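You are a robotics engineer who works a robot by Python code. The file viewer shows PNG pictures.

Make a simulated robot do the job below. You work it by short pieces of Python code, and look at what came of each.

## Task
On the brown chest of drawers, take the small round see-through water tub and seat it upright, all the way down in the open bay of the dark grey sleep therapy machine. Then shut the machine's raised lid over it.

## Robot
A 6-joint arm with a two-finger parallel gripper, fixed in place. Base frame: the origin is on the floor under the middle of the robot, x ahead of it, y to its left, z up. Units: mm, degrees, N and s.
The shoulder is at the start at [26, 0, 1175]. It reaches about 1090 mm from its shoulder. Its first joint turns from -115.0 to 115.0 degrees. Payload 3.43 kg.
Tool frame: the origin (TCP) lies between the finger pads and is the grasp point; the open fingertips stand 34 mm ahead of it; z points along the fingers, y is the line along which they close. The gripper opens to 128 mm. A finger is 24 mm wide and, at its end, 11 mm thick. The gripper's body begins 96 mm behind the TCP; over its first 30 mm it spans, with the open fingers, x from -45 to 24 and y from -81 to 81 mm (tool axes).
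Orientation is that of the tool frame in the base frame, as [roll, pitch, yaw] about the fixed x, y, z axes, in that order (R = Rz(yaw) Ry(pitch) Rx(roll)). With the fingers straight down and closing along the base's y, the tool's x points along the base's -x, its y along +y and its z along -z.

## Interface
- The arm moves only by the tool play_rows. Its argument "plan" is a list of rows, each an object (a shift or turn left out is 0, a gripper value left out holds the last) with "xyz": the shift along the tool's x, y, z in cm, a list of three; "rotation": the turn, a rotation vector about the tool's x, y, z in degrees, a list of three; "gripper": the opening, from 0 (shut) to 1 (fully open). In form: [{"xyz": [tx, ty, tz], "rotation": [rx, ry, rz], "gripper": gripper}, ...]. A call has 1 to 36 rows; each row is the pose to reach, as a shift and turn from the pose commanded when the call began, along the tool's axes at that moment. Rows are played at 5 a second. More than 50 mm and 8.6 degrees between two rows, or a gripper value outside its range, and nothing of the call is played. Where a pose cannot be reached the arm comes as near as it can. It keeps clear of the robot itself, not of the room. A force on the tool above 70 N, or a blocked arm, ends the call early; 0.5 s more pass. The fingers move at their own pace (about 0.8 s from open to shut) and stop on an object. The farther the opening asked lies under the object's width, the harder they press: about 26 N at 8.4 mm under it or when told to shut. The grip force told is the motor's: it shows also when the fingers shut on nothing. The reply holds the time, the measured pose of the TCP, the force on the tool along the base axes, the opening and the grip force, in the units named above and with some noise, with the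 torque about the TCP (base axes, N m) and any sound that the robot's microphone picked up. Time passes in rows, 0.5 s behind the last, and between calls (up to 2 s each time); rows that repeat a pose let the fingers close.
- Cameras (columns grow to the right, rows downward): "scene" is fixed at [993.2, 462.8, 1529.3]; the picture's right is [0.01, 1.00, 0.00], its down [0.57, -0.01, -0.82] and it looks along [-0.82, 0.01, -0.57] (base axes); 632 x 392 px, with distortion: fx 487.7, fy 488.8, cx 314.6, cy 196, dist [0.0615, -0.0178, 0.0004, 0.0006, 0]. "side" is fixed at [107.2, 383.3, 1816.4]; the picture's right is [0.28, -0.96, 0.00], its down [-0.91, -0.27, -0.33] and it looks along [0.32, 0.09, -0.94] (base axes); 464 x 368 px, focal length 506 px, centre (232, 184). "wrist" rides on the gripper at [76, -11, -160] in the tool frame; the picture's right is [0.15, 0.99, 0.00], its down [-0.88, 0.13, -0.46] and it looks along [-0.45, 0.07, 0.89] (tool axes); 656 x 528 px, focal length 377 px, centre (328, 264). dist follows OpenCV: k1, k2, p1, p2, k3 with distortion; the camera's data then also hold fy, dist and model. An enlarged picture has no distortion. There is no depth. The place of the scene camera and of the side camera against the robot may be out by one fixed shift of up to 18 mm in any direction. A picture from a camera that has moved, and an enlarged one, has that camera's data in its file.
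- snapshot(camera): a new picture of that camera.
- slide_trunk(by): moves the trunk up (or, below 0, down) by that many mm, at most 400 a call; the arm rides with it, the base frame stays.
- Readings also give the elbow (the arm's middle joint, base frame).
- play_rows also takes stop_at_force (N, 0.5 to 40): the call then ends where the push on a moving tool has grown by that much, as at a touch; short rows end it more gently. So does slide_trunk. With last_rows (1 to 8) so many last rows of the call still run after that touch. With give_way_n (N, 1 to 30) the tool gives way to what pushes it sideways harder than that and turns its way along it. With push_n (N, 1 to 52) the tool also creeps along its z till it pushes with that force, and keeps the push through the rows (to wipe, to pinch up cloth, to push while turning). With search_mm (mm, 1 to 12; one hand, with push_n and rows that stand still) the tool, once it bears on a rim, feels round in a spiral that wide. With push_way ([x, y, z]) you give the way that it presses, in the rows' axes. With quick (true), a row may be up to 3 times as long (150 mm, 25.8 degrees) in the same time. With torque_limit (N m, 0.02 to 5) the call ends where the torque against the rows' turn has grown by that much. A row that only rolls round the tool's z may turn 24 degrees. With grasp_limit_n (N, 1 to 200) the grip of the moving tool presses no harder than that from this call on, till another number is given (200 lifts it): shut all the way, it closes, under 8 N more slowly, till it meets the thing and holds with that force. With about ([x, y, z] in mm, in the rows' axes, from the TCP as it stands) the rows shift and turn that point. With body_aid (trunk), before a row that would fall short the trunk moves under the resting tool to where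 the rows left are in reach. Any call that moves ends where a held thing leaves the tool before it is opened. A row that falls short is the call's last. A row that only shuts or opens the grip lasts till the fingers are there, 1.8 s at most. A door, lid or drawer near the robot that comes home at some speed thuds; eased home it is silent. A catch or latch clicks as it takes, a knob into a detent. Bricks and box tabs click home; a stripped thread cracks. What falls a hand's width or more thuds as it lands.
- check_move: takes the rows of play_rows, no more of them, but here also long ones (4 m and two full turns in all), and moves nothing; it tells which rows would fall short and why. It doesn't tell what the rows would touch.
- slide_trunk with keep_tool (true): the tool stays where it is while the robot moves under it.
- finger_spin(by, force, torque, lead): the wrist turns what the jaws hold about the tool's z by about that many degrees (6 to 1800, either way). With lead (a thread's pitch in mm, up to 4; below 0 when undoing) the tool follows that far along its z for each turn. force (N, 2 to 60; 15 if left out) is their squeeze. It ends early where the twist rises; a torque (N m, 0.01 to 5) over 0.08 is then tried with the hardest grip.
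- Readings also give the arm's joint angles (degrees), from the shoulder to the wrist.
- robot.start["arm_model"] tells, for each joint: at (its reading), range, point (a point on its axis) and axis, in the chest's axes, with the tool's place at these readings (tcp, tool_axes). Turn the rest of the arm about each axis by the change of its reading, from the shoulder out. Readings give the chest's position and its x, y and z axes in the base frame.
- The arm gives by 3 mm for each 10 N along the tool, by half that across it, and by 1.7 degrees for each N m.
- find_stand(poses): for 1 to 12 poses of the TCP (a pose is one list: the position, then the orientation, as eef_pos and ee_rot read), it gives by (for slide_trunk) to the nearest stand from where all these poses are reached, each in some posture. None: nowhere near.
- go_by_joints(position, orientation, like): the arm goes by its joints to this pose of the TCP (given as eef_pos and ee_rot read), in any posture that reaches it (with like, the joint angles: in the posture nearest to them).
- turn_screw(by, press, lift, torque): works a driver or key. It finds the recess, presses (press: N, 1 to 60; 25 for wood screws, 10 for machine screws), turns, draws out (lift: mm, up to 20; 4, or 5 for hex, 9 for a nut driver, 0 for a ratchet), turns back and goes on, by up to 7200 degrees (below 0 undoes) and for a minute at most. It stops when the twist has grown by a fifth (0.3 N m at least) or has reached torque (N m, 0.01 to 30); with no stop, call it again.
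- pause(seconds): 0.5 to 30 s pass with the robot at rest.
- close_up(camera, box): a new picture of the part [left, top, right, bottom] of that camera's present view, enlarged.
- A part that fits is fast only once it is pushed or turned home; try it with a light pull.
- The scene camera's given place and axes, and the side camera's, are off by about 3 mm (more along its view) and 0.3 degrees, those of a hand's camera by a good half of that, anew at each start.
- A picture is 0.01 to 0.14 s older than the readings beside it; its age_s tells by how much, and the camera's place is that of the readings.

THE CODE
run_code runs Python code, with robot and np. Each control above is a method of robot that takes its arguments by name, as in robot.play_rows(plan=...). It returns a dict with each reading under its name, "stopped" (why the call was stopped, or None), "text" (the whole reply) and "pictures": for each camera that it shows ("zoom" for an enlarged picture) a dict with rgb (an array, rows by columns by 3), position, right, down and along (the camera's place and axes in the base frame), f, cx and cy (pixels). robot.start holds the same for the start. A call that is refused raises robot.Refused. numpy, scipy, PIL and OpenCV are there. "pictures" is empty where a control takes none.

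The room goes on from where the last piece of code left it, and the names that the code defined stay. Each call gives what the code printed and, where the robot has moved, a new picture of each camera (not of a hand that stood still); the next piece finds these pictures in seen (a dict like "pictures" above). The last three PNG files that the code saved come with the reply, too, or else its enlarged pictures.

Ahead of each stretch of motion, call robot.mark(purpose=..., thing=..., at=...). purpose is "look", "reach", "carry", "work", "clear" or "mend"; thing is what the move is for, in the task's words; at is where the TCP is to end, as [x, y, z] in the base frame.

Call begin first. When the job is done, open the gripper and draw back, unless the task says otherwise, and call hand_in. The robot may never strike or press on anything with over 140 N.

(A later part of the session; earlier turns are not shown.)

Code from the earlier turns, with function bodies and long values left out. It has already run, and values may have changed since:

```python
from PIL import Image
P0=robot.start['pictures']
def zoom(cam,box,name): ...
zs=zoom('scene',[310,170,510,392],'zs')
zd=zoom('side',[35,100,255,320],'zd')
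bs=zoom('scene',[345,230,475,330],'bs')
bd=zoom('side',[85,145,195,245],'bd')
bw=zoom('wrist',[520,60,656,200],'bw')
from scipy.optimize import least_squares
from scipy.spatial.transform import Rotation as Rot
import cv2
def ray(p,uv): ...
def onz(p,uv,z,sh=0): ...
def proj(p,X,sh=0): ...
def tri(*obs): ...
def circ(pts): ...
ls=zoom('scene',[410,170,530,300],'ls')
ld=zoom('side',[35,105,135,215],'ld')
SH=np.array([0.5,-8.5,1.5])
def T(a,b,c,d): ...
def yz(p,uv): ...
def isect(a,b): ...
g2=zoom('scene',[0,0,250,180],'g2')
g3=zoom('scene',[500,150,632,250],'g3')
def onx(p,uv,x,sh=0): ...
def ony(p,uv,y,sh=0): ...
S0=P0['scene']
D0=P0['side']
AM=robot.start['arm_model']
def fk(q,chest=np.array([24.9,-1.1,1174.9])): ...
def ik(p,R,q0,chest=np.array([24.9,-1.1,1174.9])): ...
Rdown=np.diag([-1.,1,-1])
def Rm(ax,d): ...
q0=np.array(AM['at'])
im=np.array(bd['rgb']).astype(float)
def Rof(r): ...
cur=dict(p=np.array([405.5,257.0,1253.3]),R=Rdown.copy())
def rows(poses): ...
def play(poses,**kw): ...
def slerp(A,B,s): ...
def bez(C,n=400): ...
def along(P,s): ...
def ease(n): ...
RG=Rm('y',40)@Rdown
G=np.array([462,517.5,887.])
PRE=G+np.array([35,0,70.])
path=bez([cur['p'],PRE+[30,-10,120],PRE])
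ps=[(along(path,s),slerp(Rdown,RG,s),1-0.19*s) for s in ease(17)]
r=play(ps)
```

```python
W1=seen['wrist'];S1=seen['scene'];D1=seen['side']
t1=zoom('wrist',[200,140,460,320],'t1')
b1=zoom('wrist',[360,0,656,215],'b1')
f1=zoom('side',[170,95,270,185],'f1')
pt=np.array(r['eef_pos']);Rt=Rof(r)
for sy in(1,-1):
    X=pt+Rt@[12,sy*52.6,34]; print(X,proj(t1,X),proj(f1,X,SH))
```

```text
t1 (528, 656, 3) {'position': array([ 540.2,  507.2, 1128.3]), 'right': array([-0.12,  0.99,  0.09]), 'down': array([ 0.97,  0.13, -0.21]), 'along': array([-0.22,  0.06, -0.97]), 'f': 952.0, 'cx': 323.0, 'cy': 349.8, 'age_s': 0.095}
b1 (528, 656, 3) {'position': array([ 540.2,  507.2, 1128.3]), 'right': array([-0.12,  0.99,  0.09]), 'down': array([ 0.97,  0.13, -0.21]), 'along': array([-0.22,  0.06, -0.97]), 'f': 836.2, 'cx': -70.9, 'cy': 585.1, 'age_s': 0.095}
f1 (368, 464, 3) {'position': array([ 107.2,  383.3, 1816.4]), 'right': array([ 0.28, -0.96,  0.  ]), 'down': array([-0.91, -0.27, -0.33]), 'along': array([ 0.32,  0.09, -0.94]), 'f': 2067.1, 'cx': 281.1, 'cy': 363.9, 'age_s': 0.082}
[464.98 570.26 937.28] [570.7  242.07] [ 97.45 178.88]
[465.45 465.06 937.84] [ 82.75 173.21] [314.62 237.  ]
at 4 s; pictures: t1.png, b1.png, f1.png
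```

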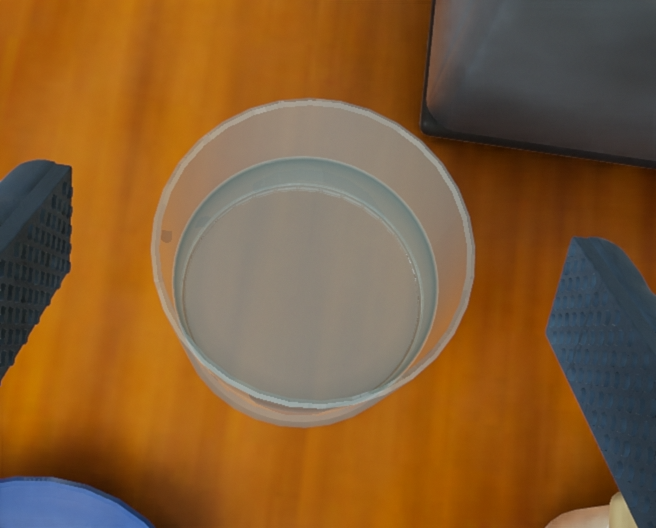

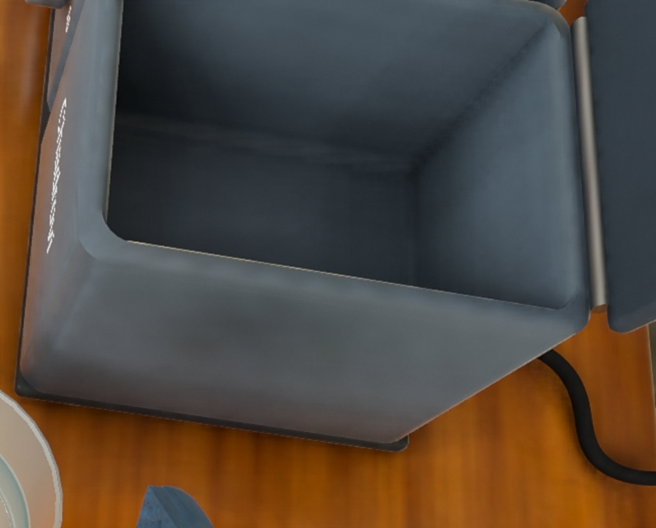

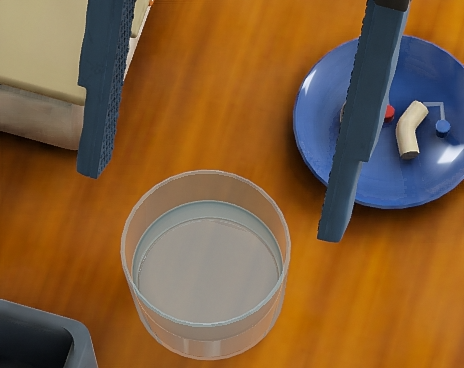

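```python
pts=[(151,250),(162,195),(200,142),(250,110),(310,98),(370,110),(420,140),(458,190),(475,255),(463,310),(430,362),(380,396),(310,408),(250,396),(200,363),(163,305)]
for z in (890,894,897,900,904): print(z,circ([onz(t1,u,z) for u in pts]))
for z in (925,928.5): print(z,[onz(b1,u,z) for u in [(128,241),(555,309),(107,215),(121,10),(574,295),(563,30),(598,305),(579,18)]])
print('hinge',tri((b1,(599,306)),(ld,(316,172),SH),(ls,(267,335),SH)),tri((b1,(579,18)),(ld,(253,331),SH),(ls,(229,223),SH)))
for z in (840,845,850,855): print(z,onz(b1,(414,166),z))
print('base',tri((b1,(16,392)),(bd,(417,160),SH),(bw,(156,362))))
```

```text
890 [458.16 517.4   42.66   0.24]
894 [459.54 517.23  41.94   0.24]
897 [460.57 517.1   41.41   0.23]
900 [461.61 516.97  40.87   0.23]
904 [462.98 516.8   40.15   0.23]
925 [array([386.94, 564.65, 925.  ]), array([386.5 , 692.43, 925.  ]), array([379.71, 558.08, 925.  ]), array([308.4 , 557.49, 925.  ]), array([380.83, 698.67, 925.  ]), array([285.32, 700.82, 925.  ]), array([382.85, 706.04, 925.  ]), array([279.37, 706.63, 925.  ])]
928.5 [array([389.58, 563.66, 928.5 ]), array([389.14, 689.24, 928.5 ]), array([382.47, 557.21, 928.5 ]), array([312.39, 556.63, 928.5 ]), array([383.57, 695.37, 928.5 ]), array([289.71, 697.49, 928.5 ]), array([385.56, 702.61, 928.5 ]), array([283.86, 703.2 , 928.5 ])]
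hinge (array([390.3, 698.7, 932.6]), [1.1, 0.7, 1.1]) (array([292.7, 698. , 933.5]), [1.6, 0.3, 1.5])
840 [264.63 709.58 840.  ]
845 [269.41 706.07 845.  ]
850 [274.18 702.56 850.  ]
855 [278.96 699.05 855.  ]
base (array([398.9, 548.5, 845.4]), [1.2, 1.4, 2.1])
at 4 s; pictures: none, as the robot has not moved
```

```python
G=np.array([462.0,517.0,889.])
path=bez([cur['p'],G+[5,0,25],G])
r=play([(along(path,s),RG,None) for s in ease(7)])
r=play([(G,RG,0.0)],grasp_limit_n=14)
```

```text
time_s: 5.6
eef_pos: [461.3, 515.3, 888.3]
ee_rot: [-179.6, -39.8, -180.0]
force: [-0.7, 1.1, -0.3]
moment: [0.03, -0.02, 0.02]
gripper_width: 105.2
gripper_force: 0.1
joint angles: [-40.9, 71.5, 0.0, 50.4, 24.6, 90.4, 33.7]
elbow: [340.0, 271.6, 1268.9]
joints allow a turn about the tool's z of: [130.0, -200.0]
trunk travel left (down, up): [-690.0, 100.0]
chest position: [25.0, -1.0, 1174.9]
chest axes: [[1.0, 0.0, 0.0], [0.0, 1.0, -0.0002], [0.0, 0.0002, 1.0]]
stopped None aim [462. 517. 889.]
time_s: 7.1
eef_pos: [462.2, 515.2, 889.2]
ee_rot: [-179.6, -39.7, 179.9]
force: [-0.8, 0.0, 0.0]
mean force: [0.06, -0.33, 0.07]
moment: [-0.04, -0.01, -0.02]
gripper_width: 81.4
gripper_force: 13.8
joint angles: [-40.9, 71.6, 0.0, 50.4, 24.5, 90.4, 33.8]
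elbow: [340.0, 271.6, 1268.9]
joints allow a turn about the tool's z of: [130.0, -200.0]
trunk travel left (down, up): [-690.0, 100.0]
chest position: [25.0, -1.1, 1174.9]
chest axes: [[1.0, 0.0, 0.0], [0.0, 1.0, -0.0001], [0.0, 0.0001, 1.0]]
stopped None aim [462. 517. 889.]
at 7 s; pictures: scene, wrist, side
```

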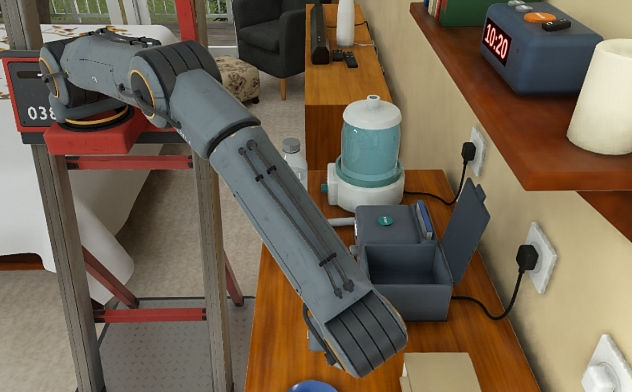

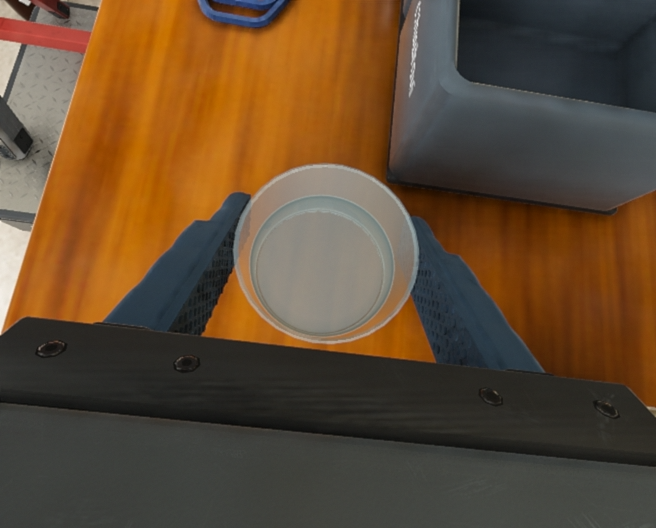

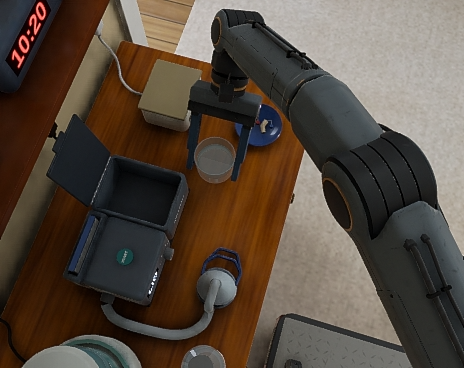

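```python
W2=seen['wrist']
print(tri((W2,(458,78)),(W1,(409,106))))
B=np.array([342.0,624.0,901.])
OV=np.array([342.0,624.0,993.])
path=np.vstack([bez([G,G+[0,0,70]]),bez([G+[0,0,70],G+[0,0,114],G+[-35,31,114]]),bez([G+[-35,31,114],OV+[15,-13,10],OV])])
ps=[(along(path,s),RG,None) for s in ease(19)]
robot.mark(purpose='carry',thing='water tub',at=B.tolist())
r=play(ps)
W3=r['pictures'].get('wrist')
c1=zoom('wrist',[170,110,490,370],'c1')
c2=zoom('side',[70,120,210,250],'c2')
```

```text
(array([387.1, 559.4, 925.3]), [0.9, 0.9])
time_s: 11.1
eef_pos: [342.8, 623.7, 991.4]
ee_rot: [-179.7, -40.2, 179.9]
force: [0.4, -0.8, -2.3]
moment: [0.0, 0.03, -0.02]
gripper_width: 81.4
gripper_force: 12.9
joint angles: [-52.5, 62.7, 0.0, 53.3, 30.6, 91.2, 45.5]
elbow: [265.8, 310.9, 1331.8]
joints allow a turn about the tool's z of: [120.0, -210.0]
trunk travel left (down, up): [-690.0, 100.0]
chest position: [25.0, -1.0, 1174.9]
chest axes: [[1.0, 0.0, -0.0001], [0.0, 1.0, -0.0001], [0.0001, 0.0001, 1.0]]
stopped None aim [342. 624. 993.]
c1 (528, 656, 3) {'position': array([ 387.3,  614. , 1163.7]), 'right': array([-0.11,  0.99,  0.09]), 'down': array([ 0.97,  0.13, -0.22]), 'along': array([-0.23,  0.06, -0.97]), 'f': 766.2, 'cx': 323.9, 'cy': 312.7, 'age_s': 0.102}
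c2 (368, 464, 3) {'position': array([ 107.2,  383.3, 1816.4]), 'right': array([ 0.28, -0.96,  0.  ]), 'down': array([-0.91, -0.27, -0.33]), 'along': array([ 0.32,  0.09, -0.94]), 'f': 1431.1, 'cx': 492.4, 'cy': 181.2, 'age_s': 0.089}
at 11 s; pictures: scene, wrist, side, c1.png, c2.png
```

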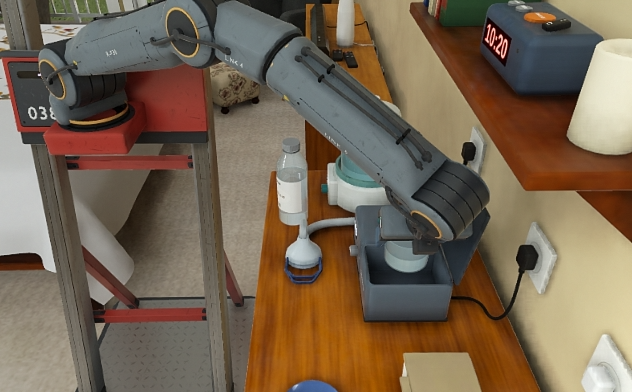

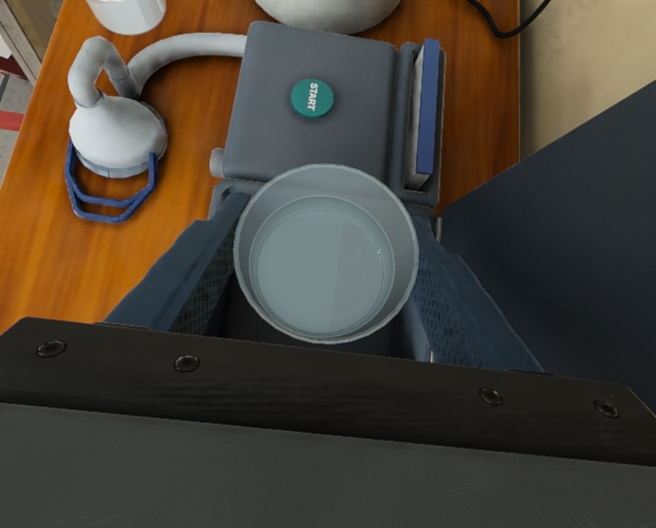

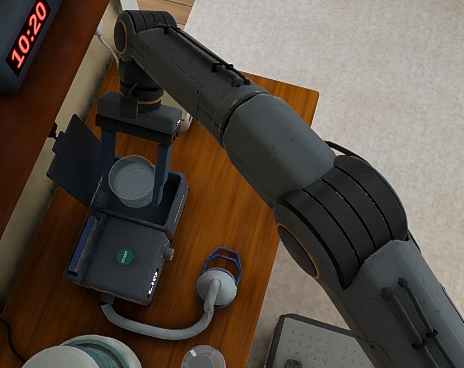

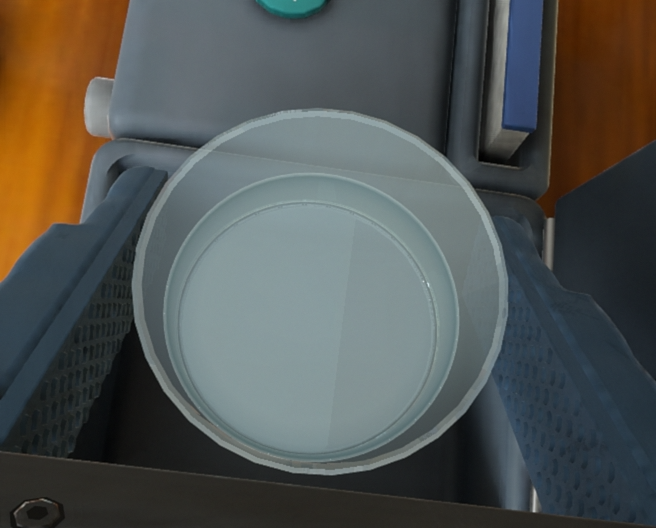

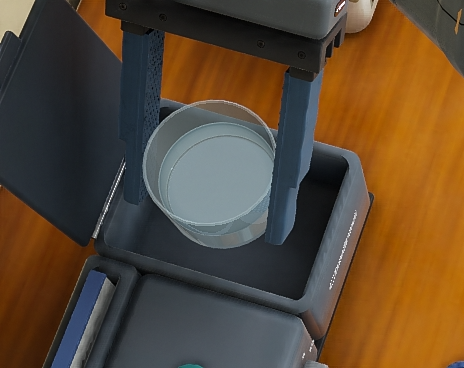

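```python
W3=seen['wrist']
pts=[(132,285),(145,220),(190,155),(250,120),(315,108),(385,120),(445,155),(490,215),(508,290),(497,360),(460,422),(400,462),(330,474),(260,462),(200,427),(150,360)]
for z in (998,1002,1005): print(z,circ([onz(c1,u,z) for u in pts]),circ([onz(c2,u,z,SH) for u in [(142,165),(165,118),(212,100),(255,114),(210,232),(165,214),(255,215)]]))
print('hinge far',tri((c1,(550,218)),(b1,(579,18))),tri((c1,(550,218)),(b1,(579,18)),(ld,(253,331),SH),(ls,(229,223),SH)))
for z in (926,929,932): print(z,[onz(c1,u,z) for u in [(107,180),(135,157),(88,180),(135,140),(543,230),(520,197),(550,218)]])
print('btn',tri((W3,(312,97)),(zs,(273,89),SH),(zd,(198,262),SH)))
print('lid edge',[onx(W3,u,285) for u in [(443,207),(656,80)]])
```

```text
998 [340.7  624.56  42.52   0.26] [343.17 623.3   42.33   0.81]
1002 [341.82 624.31  41.5    0.25] [342.02 622.09  42.13   0.81]
1005 [342.66 624.12  40.73   0.25] [341.16 621.18  41.97   0.8 ]
hinge far (array([290.5, 699. , 933.4]), [0.7, 0.7]) (array([292.1, 698.4, 933.5]), [1.4, 1.4, 0.8, 1.9])
926 [array([296.72, 554.95, 926.  ]), array([287.45, 562.38, 926.  ]), array([297.64, 549.03, 926.  ]), array([281.53, 561.38, 926.  ]), array([292.39, 700.05, 926.  ]), array([281.76, 691.48, 926.  ]), array([287.75, 702.27, 926.  ])]
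929 [array([297.86, 555.7 , 929.  ]), array([288.71, 563.04, 929.  ]), array([298.77, 549.85, 929.  ]), array([282.87, 562.04, 929.  ]), array([293.59, 698.97, 929.  ]), array([283.1, 690.5, 929. ]), array([289.01, 701.15, 929.  ])]
932 [array([299.  , 556.44, 932.  ]), array([289.97, 563.69, 932.  ]), array([299.9 , 550.67, 932.  ]), array([284.2, 562.7, 932. ]), array([294.79, 697.88, 932.  ]), array([284.43, 689.52, 932.  ]), array([290.26, 700.04, 932.  ])]
btn (array([218.5, 604.8, 933.9]), [1.9, 1.7, 0.8])
lid edge [array([285.  , 700.09, 937.59]), array([ 285. ,  723.8, 1063.8])]
at 11 s; pictures: none, as the robot has not moved
```

```python
B=np.array([340.6,623.6,901.])
robot.mark(purpose='carry',thing='water tub',at=B.tolist())
a=cur['p'].copy();b=B+[0,0,15]
path=bez([a,[b[0],b[1],975],b])
r=play([(along(path,s),RG,None) for s in ease(9)])
if not r['stopped'] and abs(r['force'][2])<5:
    r=play([(b-[0,0,2.5*i],RG,None) for i in range(1,13)],stop_at_force=4)
c2=zoom('side',[70,120,210,250],'c2')
```

```text
time_s: 13.2
eef_pos: [340.0, 624.6, 915.5]
ee_rot: [-179.8, -40.2, 179.9]
force: [0.0, 0.8, -2.5]
moment: [-0.01, 0.02, -0.02]
gripper_width: 81.4
gripper_force: 13.4
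joint angles: [-52.7, 68.7, 0.0, 52.5, 30.8, 86.7, 42.9]
elbow: [274.0, 321.7, 1289.7]
joints allow a turn about the tool's z of: [130.0, -210.0]
trunk travel left (down, up): [-690.0, 100.0]
chest position: [25.0, -0.9, 1174.9]
chest axes: [[1.0, 0.0, -0.0001], [0.0, 1.0, -0.0003], [0.0001, 0.0003, 1.0]]
stopped None aim [340.6 623.6 916. ]
time_s: 14.3
eef_pos: [341.3, 623.8, 914.1]
ee_rot: [-179.8, -40.2, 179.9]
force: [-0.8, 0.3, -1.4]
moment: [0.02, -0.01, -0.02]
gripper_width: 81.4
gripper_force: 13.3
joint angles: [-52.7, 68.8, 0.0, 52.5, 30.8, 86.6, 42.9]
elbow: [274.0, 321.7, 1289.7]
joints allow a turn about the tool's z of: [130.0, -210.0]
trunk travel left (down, up): [-690.0, 100.0]
chest position: [25.0, -1.0, 1174.9]
chest axes: [[1.0, 0.0, 0.0], [0.0, 1.0, -0.0002], [0.0, 0.0002, 1.0]]
stopped in row 3: the force on the tool changed by as much as was asked; the commanded pose now lies on the row's line, as far along as the tool got
stopped stopped in row 3: the force on the tool changed by as much as was asked; the commanded pose now lies on the row's line, as far along as the tool got aim [340.6 623.6 886. ]
c2 (368, 464, 3) {'position': array([ 107.2,  383.3, 1816.4]), 'right': array([ 0.28, -0.96,  0.  ]), 'down': array([-0.91, -0.27, -0.33]), 'along': array([ 0.32,  0.09, -0.94]), 'f': 1431.1, 'cx': 492.4, 'cy': 181.2, 'age_s': 0.102}
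at 14 s; pictures: scene, wrist, side, c2.png
```

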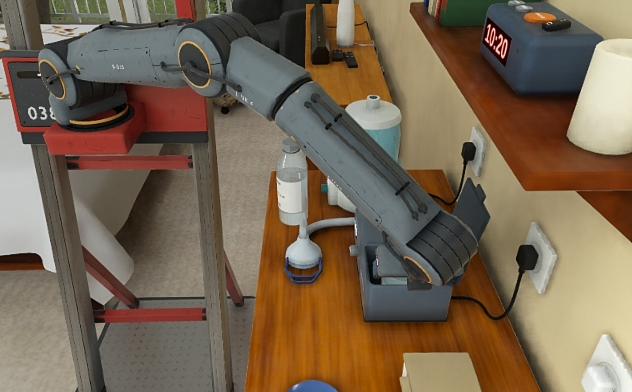

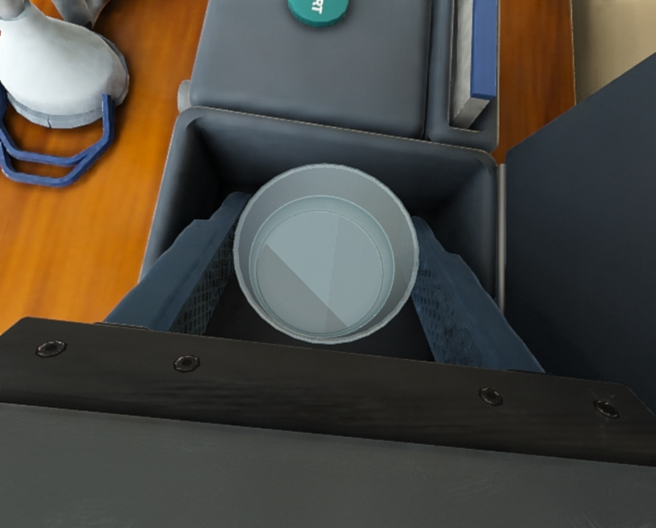

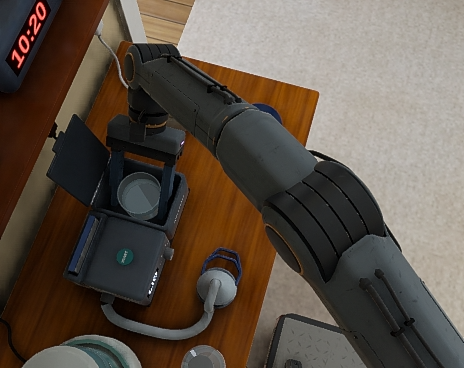

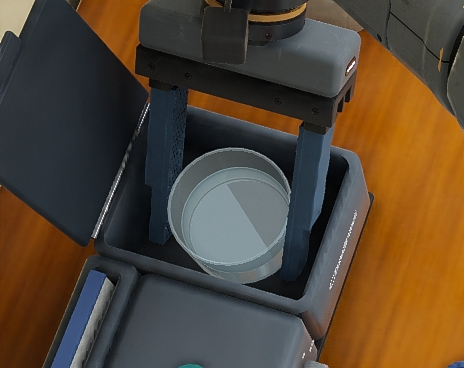

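```python
W4=seen['wrist']
e1=zoom('wrist',[140,80,540,390],'e1')
im=np.array(e1['rgb']).astype(float)/255
im=(np.clip(im*2.2,0,1)**0.7*255).astype('uint8').copy()
for z,c in ((930,(255,0,0)),(866,(0,255,0)),(852,(0,0,255))):
    for y in (556.5,691):
        u=proj(e1,[290,y,z]); cv2.circle(im,tuple(int(round(a)) for a in u),2,c,-1)
Image.fromarray(im).resize((1312,1056),Image.BICUBIC).save('e1b.png')
for z in (860,866,870): print(z,onz(b1,(414,166),z),onz(bs,(400,155),z,SH),onz(bd,(165,96),z,SH),onz(bw,(550,400),z))
```

```text
e1 (528, 656, 3) {'position': array([ 386.7,  614.6, 1083.6]), 'right': array([-0.11,  0.99,  0.09]), 'down': array([ 0.97,  0.13, -0.22]), 'along': array([-0.23,  0.06, -0.97]), 'f': 618.8, 'cx': 308.3, 'cy': 311.6, 'age_s': 0.082}
860 [283.74 695.54 860.  ] [285.13 693.24 860.  ] [390.67 691.72 860.  ] [389.41 694.09 860.  ]
866 [289.48 691.33 866.  ] [291.47 691.11 866.  ] [388.9  689.74 866.  ] [388.78 689.23 866.  ]
870 [293.3  688.52 870.  ] [295.69 689.68 870.  ] [387.72 688.41 870.  ] [388.36 685.99 870.  ]
at 14 s; pictures: e1.png, e1b.png
```

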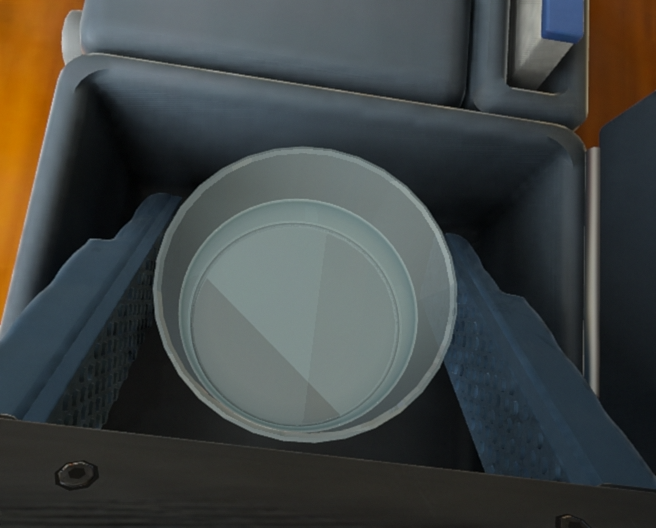

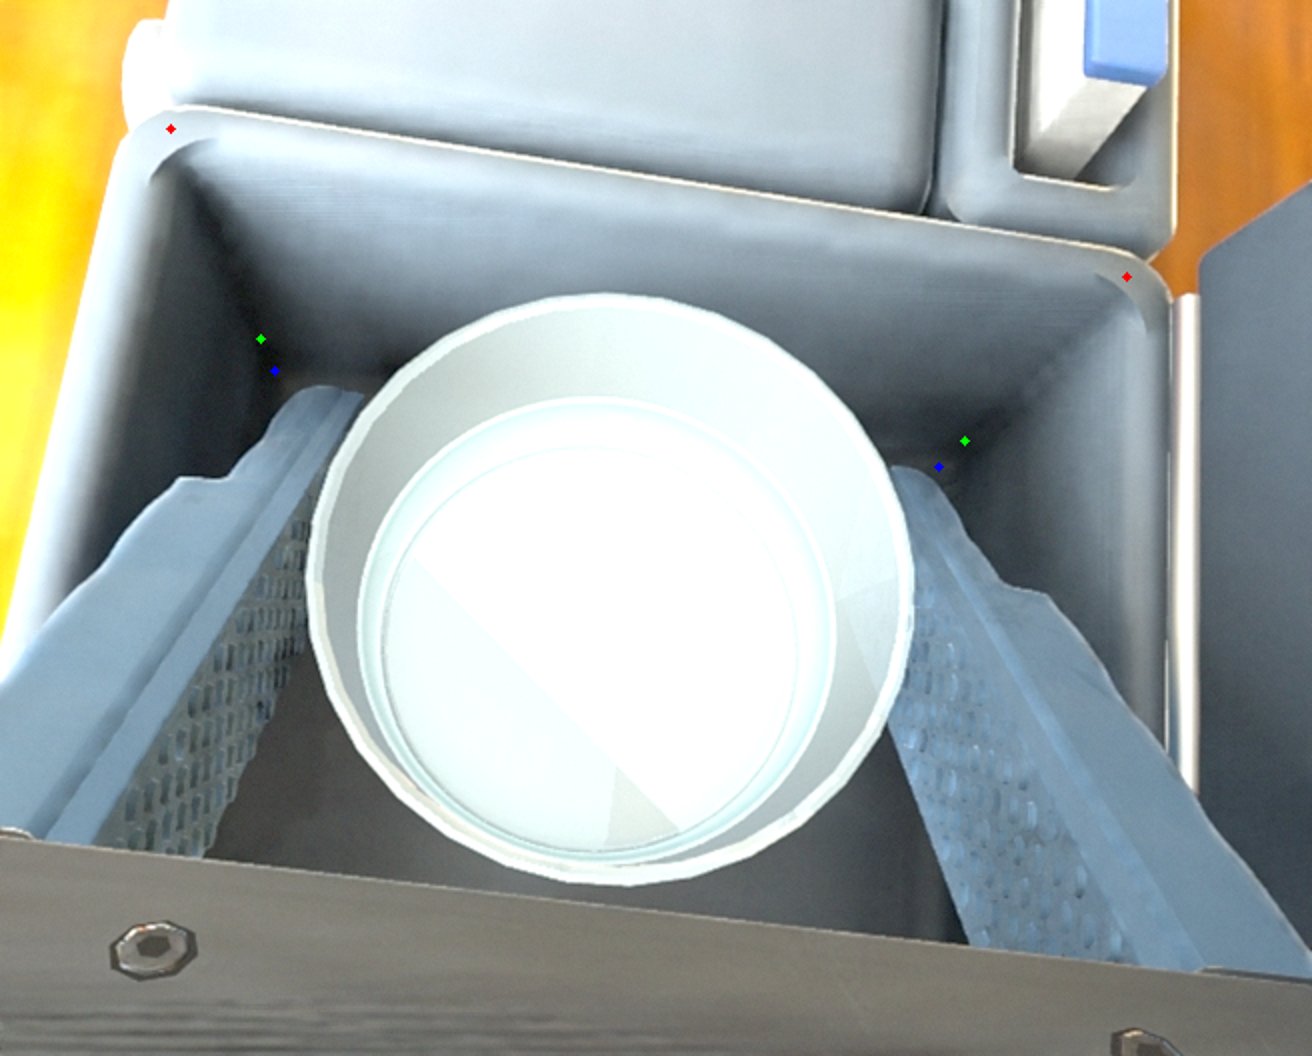

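```python
cur.update(p=np.array([340.6,623.6,914.3]),R=RG)
b=cur['p']-[0,0,2]
robot.mark(purpose='carry',thing='water tub',at=b.tolist())
r=play([(b,RG,None),(b,RG,None)])
```

```text
time_s: 14.9
eef_pos: [341.4, 623.9, 913.8]
ee_rot: [-179.6, -40.1, 179.8]
force: [-0.5, 0.1, 5.7]
moment: [-0.11, -0.04, 0.03]
gripper_width: 81.4
gripper_force: 12.8
joint angles: [-52.7, 68.9, 0.0, 52.3, 30.7, 86.6, 43.0]
elbow: [273.4, 321.7, 1289.1]
joints allow a turn about the tool's z of: [130.0, -210.0]
trunk travel left (down, up): [-690.0, 100.0]
chest position: [24.8, -1.2, 1174.9]
chest axes: [[1.0, 0.0, 0.0001], [0.0, 1.0, 0.0], [-0.0001, 0.0, 1.0]]
stopped None aim [340.6 623.6 912.3]
at 15 s; pictures: scene, wrist, side
```

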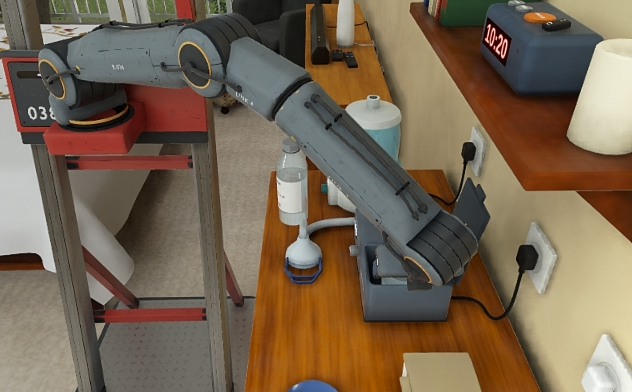

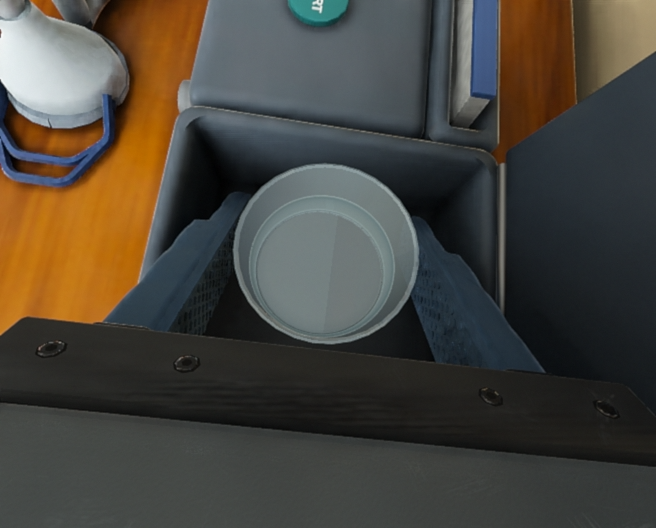

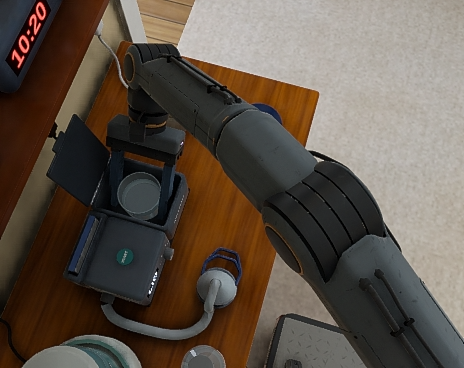

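```python
k1=zoom('scene',[455,172,510,222],'k1')
k2=zoom('side',[38,108,102,182],'k2')
```

```text
k1 (389, 632, 3) {'position': array([ 993.2,  462.8, 1529.3]), 'right': array([0.01, 1.  , 0.  ]), 'down': array([ 0.57, -0.01, -0.82]), 'along': array([-0.82,  0.01, -0.57]), 'f': 3826.6, 'cx': -991.0, 'cy': 186.8, 'age_s': 0.075}
k2 (368, 464, 3) {'position': array([ 107.2,  383.3, 1816.4]), 'right': array([ 0.28, -0.96,  0.  ]), 'down': array([-0.91, -0.27, -0.33]), 'along': array([ 0.32,  0.09, -0.94]), 'f': 2514.0, 'cx': 1037.6, 'cy': 377.9, 'age_s': 0.097}
at 15 s; pictures: k1.png, k2.png
```

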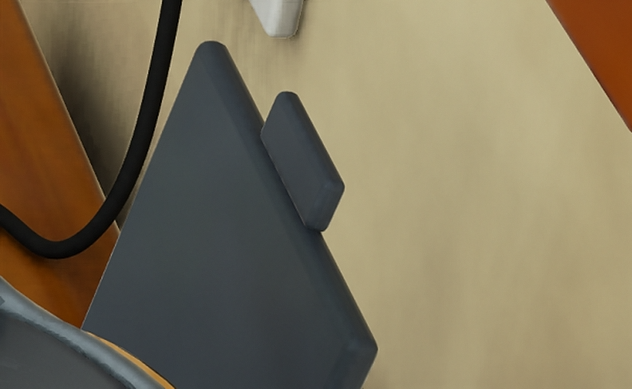

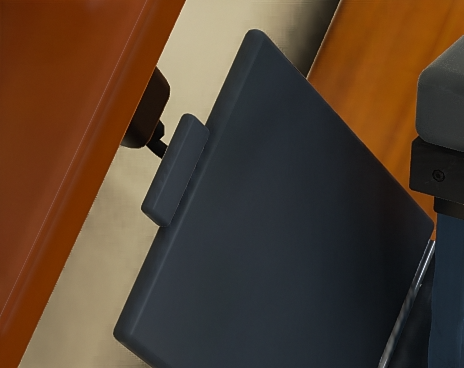

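```python
SH=np.array([-0.5,-8.8,2.8])
H=np.array([698.5,933.2])
def pol(X): 
    v=np.array(X)[1:]-H; return round(np.hypot(*v),1),round(np.degrees(np.arctan2(v[1],-v[0])),1)
for n,a,b in [('tab near top',(336,183),(189,117)),('tab far top',(286,94),(147,208)),('lid near',(367,347),(256,33)),('lid far',(210,44),(120,333)),('tab root near',(313,228),(205,130))]:
    X,e=T(k1,a,k2,b); print(n,X,e,pol(X))
print([ (onx(k1,u,357,SH),pol(onx(k1,u,357,SH))) for u in [(326,182),(345,186),(306,224),(325,230)]])
print([ (onx(k1,u,396,SH),pol(onx(k1,u,396,SH))) for u in [(353,347),(378,349)]])
for v in [(186,0),(18,366)]: print('shelf',isect(yz(k1,(600,85)),yz(k2,v)))
def RL(e): return Rm('x',90-e)@Rdown
def hull(p,R,g):
    pts=[[x,y,z] for x in(-24,24) for y in(-66,66) for z in(-96,-145)]
    pts+=[[x,s*y,z] for x in(-12,12) for s in(1,-1) for y,z in((g/2+11,34),(g/2,34),(g/2+17,-96))]
    pts+=[[100,y,z] for y in(-35,12) for z in(-185,-140)]
    return np.array(p)+np.array(pts)@R.T
def shelf_d(X): return np.hypot(max(635-X[1],0),max(1275-X[2],X[2]-1325,0))
def report(ps):
    q=np.array(r['joint angles'])
    for p,R,g in ps:
        q,e=ik(np.array(p),R,q); w=fk(q)[2][5]; h=hull(p,R,128*g)
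        lid=min((698+(X[2]-933)*0.2-X[1]) for X in h if X[2]<1100) if h[:,2].min()<1100 else 99
        print(np.round(p),q.round(0),'shelf',round(min(min(map(shelf_d,h)),shelf_d(w)-58)),'lid',round(lid),'low',round(h[:,2].min()))
a=cur['p'].copy(); UP=a+[14,0,72]
PL=np.array([341.,668.,1119.])
path=np.vstack([bez([a,UP]),bez([UP,UP+[10,0,55],PL+[0,-45,-20],PL])])
Ltot=np.linalg.norm(np.diff(path,axis=0),axis=1).sum(); s0=66/Ltot
ps=[]
N=21
for i in range(N):
    t=(i+1)/N
    s=np.interp(t,[0,1/N,2/N,3/N,4/N,5/N,18/N,19/N,20/N,1],[0,5/Ltot,18/Ltot,36/Ltot,54/Ltot,69/Ltot,.94,.972,.992,1])
    k=np.clip((i+1-5)/(N-5),0,1); k=0.75*(1-np.cos(np.pi*k))/2+0.25*k
    ps.append((along(path,s),slerp(RG,RL(45),k),(94+(42-94)*k)/128))
report(ps); print(robot.check_move(plan=rows(ps))['text'])
```

```text
tab near top [ 357.7  731.2 1089.8] [0.1, 0.1] (np.float64(160.0), np.float64(101.8))
tab far top [ 324.7  731.  1089.9] [0.6, 0.6] (np.float64(160.0), np.float64(101.7))
lid near [ 396.3  728.2 1077.4] [0.0, 0.0] (np.float64(147.2), np.float64(101.6))
lid far [ 286.4  727.7 1077.9] [0.9, 0.9] (np.float64(147.6), np.float64(101.4))
tab root near [ 358.4  728.9 1079.3] [0.7, 0.7] (np.float64(149.2), np.float64(101.8))
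[(array([ 357.  ,  729.28, 1089.52]), (np.float64(159.3), np.float64(101.1))), (array([ 357.  ,  733.36, 1088.5 ]), (np.float64(159.2), np.float64(102.7))), (array([ 357.  ,  727.23, 1079.08]), (np.float64(148.7), np.float64(101.1))), (array([ 357.  ,  731.44, 1077.54]), (np.float64(148.0), np.float64(102.9)))]
[(array([ 396.  ,  725.52, 1077.1 ]), (np.float64(146.4), np.float64(100.6))), (array([ 396.  ,  730.56, 1076.56]), (np.float64(146.9), np.float64(102.6)))]
shelf [ 653.57 1275.06]
shelf [ 654.09 1274.4 ]
[342. 624. 917.] [-53.  68.   0.  53.  31.  87.  43.] shelf 108 lid 6 low 883
[344. 624. 930.] [-52.  68.   0.  52.  31.  87.  43.] shelf 95 lid 9 low 896
[347. 624. 948.] [-52.  67.   0.  52.  31.  89.  44.] shelf 78 lid 13 low 914
[351. 624. 965.] [-52.  66.   0.  51.  30.  90.  45.] shelf 60 lid 16 low 932
[354. 624. 980.] [-52.  65.   0.  51.  30.  92.  45.] shelf 45 lid 19 low 946
[356. 624. 991.] [-52.  63.   0.  52.  30.  90.  45.] shelf 33 lid 21 low 956
[ 357.  624. 1002.] [-52.  61.   0.  55.  31.  88.  44.] shelf 20 lid 24 low 965
[ 357.  624. 1013.] [-52.  58.   0.  59.  31.  85.  43.] shelf 10 lid 26 low 974
[ 357.  624. 1024.] [-52.  54.   0.  63.  31.  80.  41.] shelf 4 lid 29 low 982
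[ 356.  625. 1035.] [-52.  50.   0.  68.  32.  75.  39.] shelf 6 lid 31 low 990
[ 355.  626. 1045.] [-52.  47.   0.  73.  33.  69.  37.] shelf 15 lid 33 low 999
[ 353.  627. 1056.] [-52.  43.   0.  78.  35.  63.  35.] shelf 29 lid 35 low 1007
[ 351.  629. 1067.] [-52.  39.   0.  83.  37.  57.  32.] shelf 43 lid 37 low 1016
[ 349.  632. 1077.] [-53.  36.   0.  87.  39.  51.  29.] shelf 40 lid 38 low 1026
[ 347.  636. 1087.] [-53.  34.   0.  91.  42.  45.  26.] shelf 33 lid 38 low 1036
[ 345.  642. 1096.] [-54.  31.   0.  94.  46.  40.  22.] shelf 29 lid 36 low 1045
[ 343.  648. 1105.] [-55.  30.   0.  97.  50.  35.  18.] shelf 27 lid 33 low 1055
[ 342.  656. 1112.] [-56.  29.   0.  98.  54.  32.  14.] shelf 24 lid 65 low 1063
[ 341.  662. 1116.] [-57.  28.   0.  99.  58.  28.  10.] shelf 23 lid 58 low 1068
[ 341.  666. 1118.] [-57.  28.   0. 100.  62.  26.   6.] shelf 23 lid 53 low 1071
[ 341.  668. 1119.] [-57.  28.   0. 101.  65.  25.   3.] shelf 24 lid 50 low 1072
every row is in reach
at 15 s; pictures: scene, wrist, side
```

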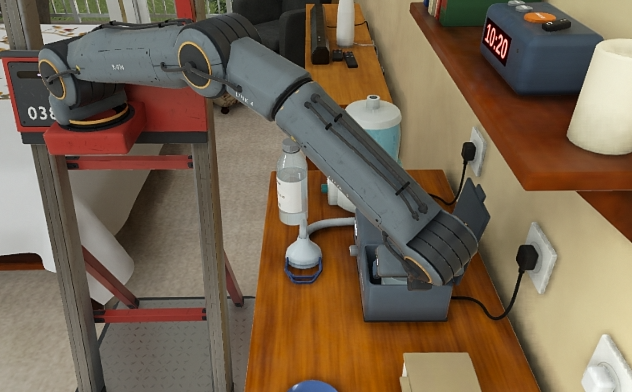

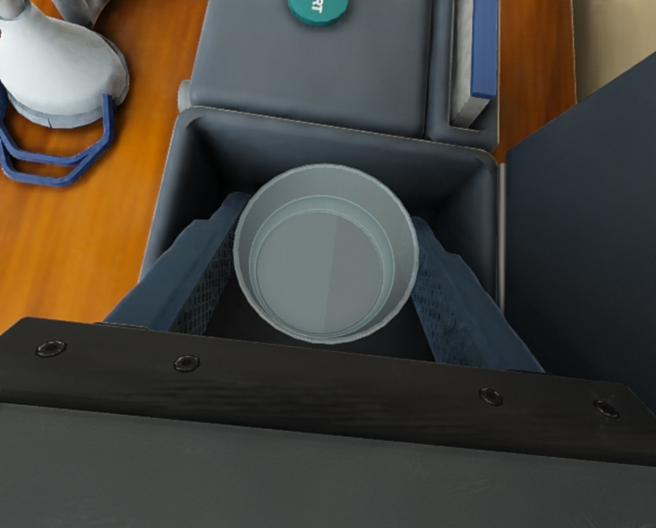

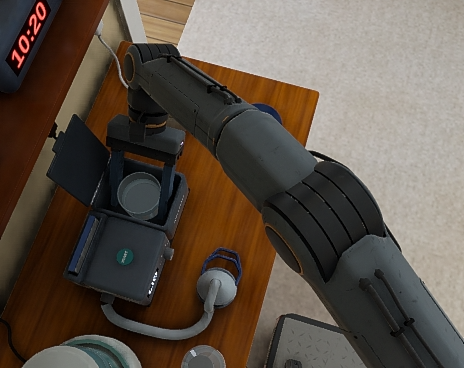

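```python
def shelf_d(X): return np.hypot(max(648-X[1],0),max(1273-X[2],X[2]-1320,0))
def lidpose(phi,e,d,g,off=0):
    f=np.radians(phi);u=np.array([-np.cos(f),np.sin(f)]);n=np.array([np.sin(f),np.cos(f)])
    E=np.radians(e);zt=np.array([np.cos(E),-np.sin(E)]);w=np.array([-np.sin(E),-np.cos(E)])
    A=H+160.5*u+2.5*n
    Cu=A+d*zt if phi>=e else A-d*u
    Cu=Cu-off*w
    t=Cu+g/2*w-34*zt
    return (np.array([341.2,t[0],t[1]]),RL(e),g/128)
HOOK=lidpose(101.8,45,12,44,6)
PL=HOOK[0]-32*HOOK[1][:,2]
print(HOOK[0],PL)
a=cur['p'].copy(); UP=a+[12,0,66]
path=np.vstack([bez([a,UP]),bez([UP,UP+[5,-12,42],PL+[0,-105,-25],PL])])
Ltot=np.linalg.norm(np.diff(path,axis=0),axis=1).sum()
ps=[];N=20
ss=np.cumsum([5,13,18,17,13,10,9,9,10,12,14,16,18,19,19,17,14,10,6,2.]); ss[5:]=ss[4]+(ss[5:]-ss[4])*(Ltot-ss[4])/(ss[-1]-ss[4])
for i in range(N):
    k=np.clip((i+1-5)/(N-5),0,1); k=0.5*(1-np.cos(np.pi*k))/2+0.5*np.sin(np.pi*k/2)
    ps.append((along(path,ss[i]/Ltot),slerp(RG,RL(45),k),(94+(44-94)*k)/128))
report(ps); print(robot.check_move(plan=rows(ps))['text'])
def cage(phi):
    e=np.interp(phi,[0,45,101.8],[27,45,45]); al=np.radians(phi-e)
    d=np.interp(phi,[0,45,101.8],[12,13,12])
    g=(9.5+d*np.sin(al))/np.cos(al) if al>0 else 0
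    return lidpose(phi,e,d,max(g,14))
print(); arc=[cage(p) for p in np.linspace(101.8,0,18)]; report(arc)
print(robot.check_move(plan=rows(ps[::2]+[ps[-1],HOOK]+arc))['text'])
```

```text
[ 341.2   706.9  1094.04] [ 341.2   684.27 1116.67]
[341. 624. 917.] [-53.  68.   0.  53.  31.  87.  43.] shelf 107 lid 6 low 883
[344. 624. 930.] [-52.  68.   0.  52.  31.  87.  43.] shelf 95 lid 9 low 896
[347. 624. 948.] [-52.  66.   0.  52.  31.  89.  44.] shelf 77 lid 13 low 914
[350. 624. 964.] [-52.  66.   0.  52.  30.  90.  45.] shelf 61 lid 16 low 931
[352. 624. 977.] [-52.  65.   0.  51.  30.  91.  45.] shelf 48 lid 18 low 943
[353. 621. 987.] [-52.  61.   0.  57.  31.  87.  43.] shelf 38 lid 23 low 950
[354. 618. 995.] [-52.  57.   0.  62.  31.  81.  41.] shelf 33 lid 28 low 955
[ 353.  616. 1004.] [-51.  53.   0.  68.  32.  75.  39.] shelf 35 lid 33 low 961
[ 353.  613. 1013.] [-51.  49.   0.  74.  33.  69.  36.] shelf 43 lid 38 low 968
[ 352.  611. 1025.] [-51.  45.   0.  80.  35.  63.  33.] shelf 56 lid 44 low 977
[ 351.  609. 1039.] [-51.  40.   0.  86.  37.  57.  30.] shelf 71 lid 50 low 988
[ 349.  610. 1054.] [-52.  37.   0.  90.  40.  51.  26.] shelf 73 lid 54 low 1003
[ 346.  615. 1071.] [-52.  33.   0.  94.  43.  46.  23.] shelf 64 lid 55 low 1019
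[ 344.  625. 1087.] [-53.  31.   0.  96.  46.  41.  21.] shelf 55 lid 49 low 1035
[ 343.  639. 1099.] [-55.  30.   0.  97.  50.  36.  18.] shelf 46 lid 39 low 1048
[ 342.  654. 1107.] [-56.  29.   0.  98.  53.  32.  15.] shelf 37 lid 35 low 1057
[ 341.  667. 1112.] [-57.  29.   0.  98.  57.  29.  11.] shelf 30 lid 53 low 1063
[ 341.  677. 1115.] [-57.  29.   0.  98.  60.  27.   8.] shelf 25 lid 43 low 1067
[ 341.  682. 1116.] [-58.  29.   0.  99.  63.  25.   6.] shelf 22 lid 36 low 1069
[ 341.  684. 1117.] [-58.  29.   0.  99.  63.  25.   5.] shelf 21 lid 34 low 1069
every row is in reach

[ 341.  706. 1093.] [-59.  33.   0.  96.  66.  23.   3.] shelf 31 lid -21 low 1048
[ 341.  691. 1098.] [-58.  32.   0.  98.  67.  24.   2.] shelf 29 lid -4 low 1055
[ 341.  676. 1100.] [-58.  30.   0. 101.  68.  24.  -1.] shelf 37 lid 13 low 1059
[ 341.  661. 1101.] [-57.  28.   0. 103.  70.  24.  -3.] shelf 49 lid 30 low 1061
[ 341.  645. 1099.] [-56.  27.   0. 105.  72.  25.  -6.] shelf 64 lid 46 low 1060
[ 341.  630. 1096.] [-55.  26.   0. 108.  75.  25. -10.] shelf 74 lid 61 low 1058
[ 341.  615. 1091.] [-54.  25.   0. 110.  78.  25. -14.] shelf 87 lid 75 low 1053
[ 341.  600. 1083.] [-53.  25.   0. 112.  81.  25. -18.] shelf 102 lid 89 low 1047
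[ 341.  586. 1074.] [-52.  24.   0. 115.  84.  26. -22.] shelf 118 lid 101 low 1038
[ 341.  573. 1064.] [-51.  24.   0. 117.  88.  26. -27.] shelf 135 lid 112 low 1027
[ 341.  561. 1052.] [-50.  25.   0. 119.  95.  28. -35.] shelf 154 lid 122 low 1016
[ 341.  550. 1039.] [-49.  26.   0. 121. 103.  30. -45.] shelf 175 lid 130 low 1003
[ 341.  541. 1025.] [-48.  27.   0. 124. 110.  34. -54.] shelf 196 lid 136 low 990
[ 341.  533. 1010.] [-46.  29.   0. 125. 116.  38. -61.] shelf 216 lid 141 low 975
[341. 526. 995.] [-45.  32.   0. 127. 120.  42. -67.] shelf 236 lid 145 low 961
[341. 521. 978.] [-44.  35.   0. 127. 123.  47. -72.] shelf 256 lid 147 low 945
[341. 518. 962.] [-44.  38.   0. 127. 126.  51. -76.] shelf 275 lid 147 low 929
[341. 517. 945.] [-43.  41.   0. 127. 128.  56. -80.] shelf 293 lid 146 low 913
every row is in reach
at 15 s; pictures: scene, wrist, side
```

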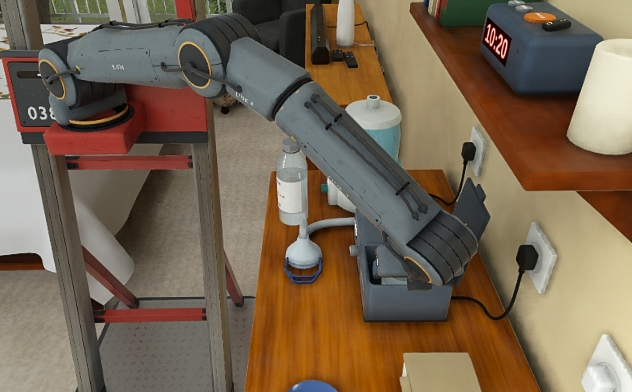

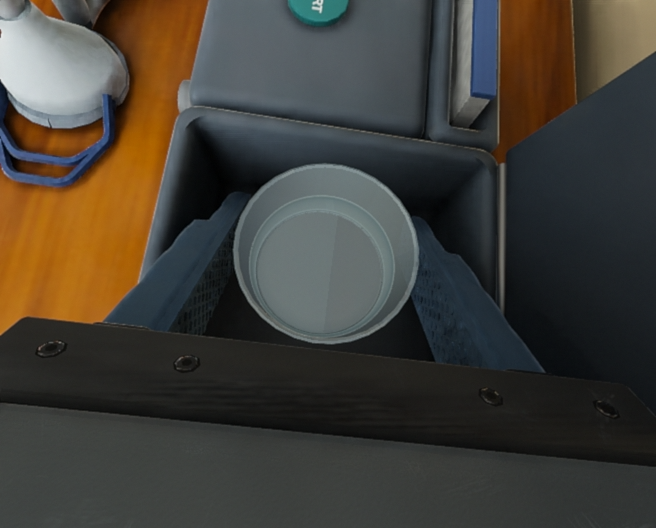

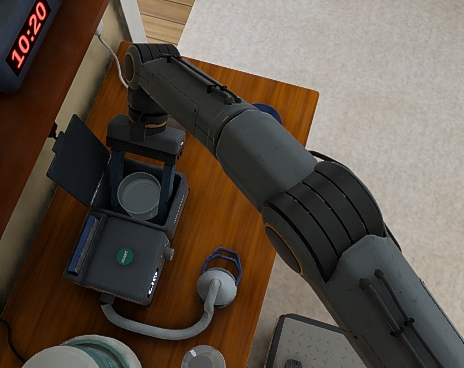

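```python
E0=43
HOOK=lidpose(101.8,E0,12,46,6)
PL=HOOK[0]-27*HOOK[1][:,2]
path=np.vstack([bez([a,UP]),bez([UP,UP+[5,-12,42],PL+[0,-105,-22],PL])])
Ltot=np.linalg.norm(np.diff(path,axis=0),axis=1).sum()
ps=[];N=20
ss=np.cumsum([5,13,18,17,13,10,9,9,10,12,14,16,18,19,19,17,14,10,6,2.]); ss[5:]=ss[4]+(ss[5:]-ss[4])*(Ltot-ss[4])/(ss[-1]-ss[4])
for i in range(N):
    k=np.clip((i+1-5)/(N-5),0,1); k=0.5*(1-np.cos(np.pi*k))/2+0.5*np.sin(np.pi*k/2)
    ps.append((along(path,ss[i]/Ltot),slerp(RG,RL(E0),k),(94+(46-94)*k)/128))
robot.mark(purpose='clear',thing='water tub',at=UP.tolist())
r=play([(a,RG,94/128)])
if r['gripper_width']>90 and not r['stopped']:
    robot.mark(purpose='reach',thing="machine's lid",at=HOOK[0].tolist())
    r=play(ps)
    c2=zoom('side',[30,95,210,250],'c2')
    h1=zoom('wrist',[230,130,450,310],'h1')
    h2=zoom('scene',[410,130,530,230],'h2')
```

```text
time_s: 16.6
eef_pos: [341.5, 624.1, 913.6]
ee_rot: [-179.6, -40.1, 179.8]
force: [-0.1, -0.7, -0.1]
mean force: [0.02, -0.03, 0.27]
moment: [-0.03, -0.01, 0.01]
gripper_width: 93.6
gripper_force: 0.1
joint angles: [-52.7, 68.9, 0.0, 52.3, 30.7, 86.6, 43.0]
elbow: [272.4, 324.4, 1286.8]
joints allow a turn about the tool's z of: [130.0, -210.0]
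trunk travel left (down, up): [-690.0, 100.0]
chest position: [25.0, -1.0, 1174.9]
chest axes: [[1.0, 0.0, 0.0], [0.0, 1.0, -0.0002], [0.0, 0.0002, 1.0]]
stopped None aim [340.6 623.6 912.3]
time_s: 21.0
eef_pos: [342.7, 685.6, 1109.6]
ee_rot: [133.2, 0.0, -179.9]
force: [0.1, 0.7, 0.3]
moment: [0.0, -0.01, 0.03]
gripper_width: 46.6
gripper_force: 0.1
joint angles: [-57.8, 30.0, 0.0, 99.8, 71.3, 24.3, -3.0]
elbow: [155.3, 210.5, 1517.7]
joints allow a turn about the tool's z of: [170.0, -170.0]
trunk travel left (down, up): [-690.0, 100.0]
chest position: [24.9, -1.1, 1174.9]
chest axes: [[1.0, 0.0, 0.0], [0.0, 1.0, -0.0001], [0.0, 0.0001, 1.0]]
stopped None aim [ 341.2   686.34 1110.78]
c2 (368, 464, 3) {'position': array([ 107.2,  383.3, 1816.4]), 'right': array([ 0.28, -0.96,  0.  ]), 'down': array([-0.91, -0.27, -0.33]), 'along': array([ 0.32,  0.09, -0.94]), 'f': 1200.2, 'cx': 497.9, 'cy': 211.3, 'age_s': 0.092}
h1 (528, 656, 3) {'position': array([ 268.1,  562.7, 1210.5]), 'right': array([-0.15,  0.68,  0.72]), 'down': array([ 0.88, -0.24,  0.41]), 'along': array([ 0.45,  0.7 , -0.56]), 'f': 1106.7, 'cx': 292.8, 'cy': 393.1, 'age_s': 0.072}
h2 (389, 632, 3) {'position': array([ 993.2,  462.8, 1529.3]), 'right': array([0.01, 1.  , 0.  ]), 'down': array([ 0.57, -0.01, -0.82]), 'along': array([-0.82,  0.01, -0.57]), 'f': 1910.2, 'cx': -287.0, 'cy': 256.9, 'age_s': 0.103}
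at 21 s; pictures: scene, wrist, side, c2.png, h1.png, h2.png
```

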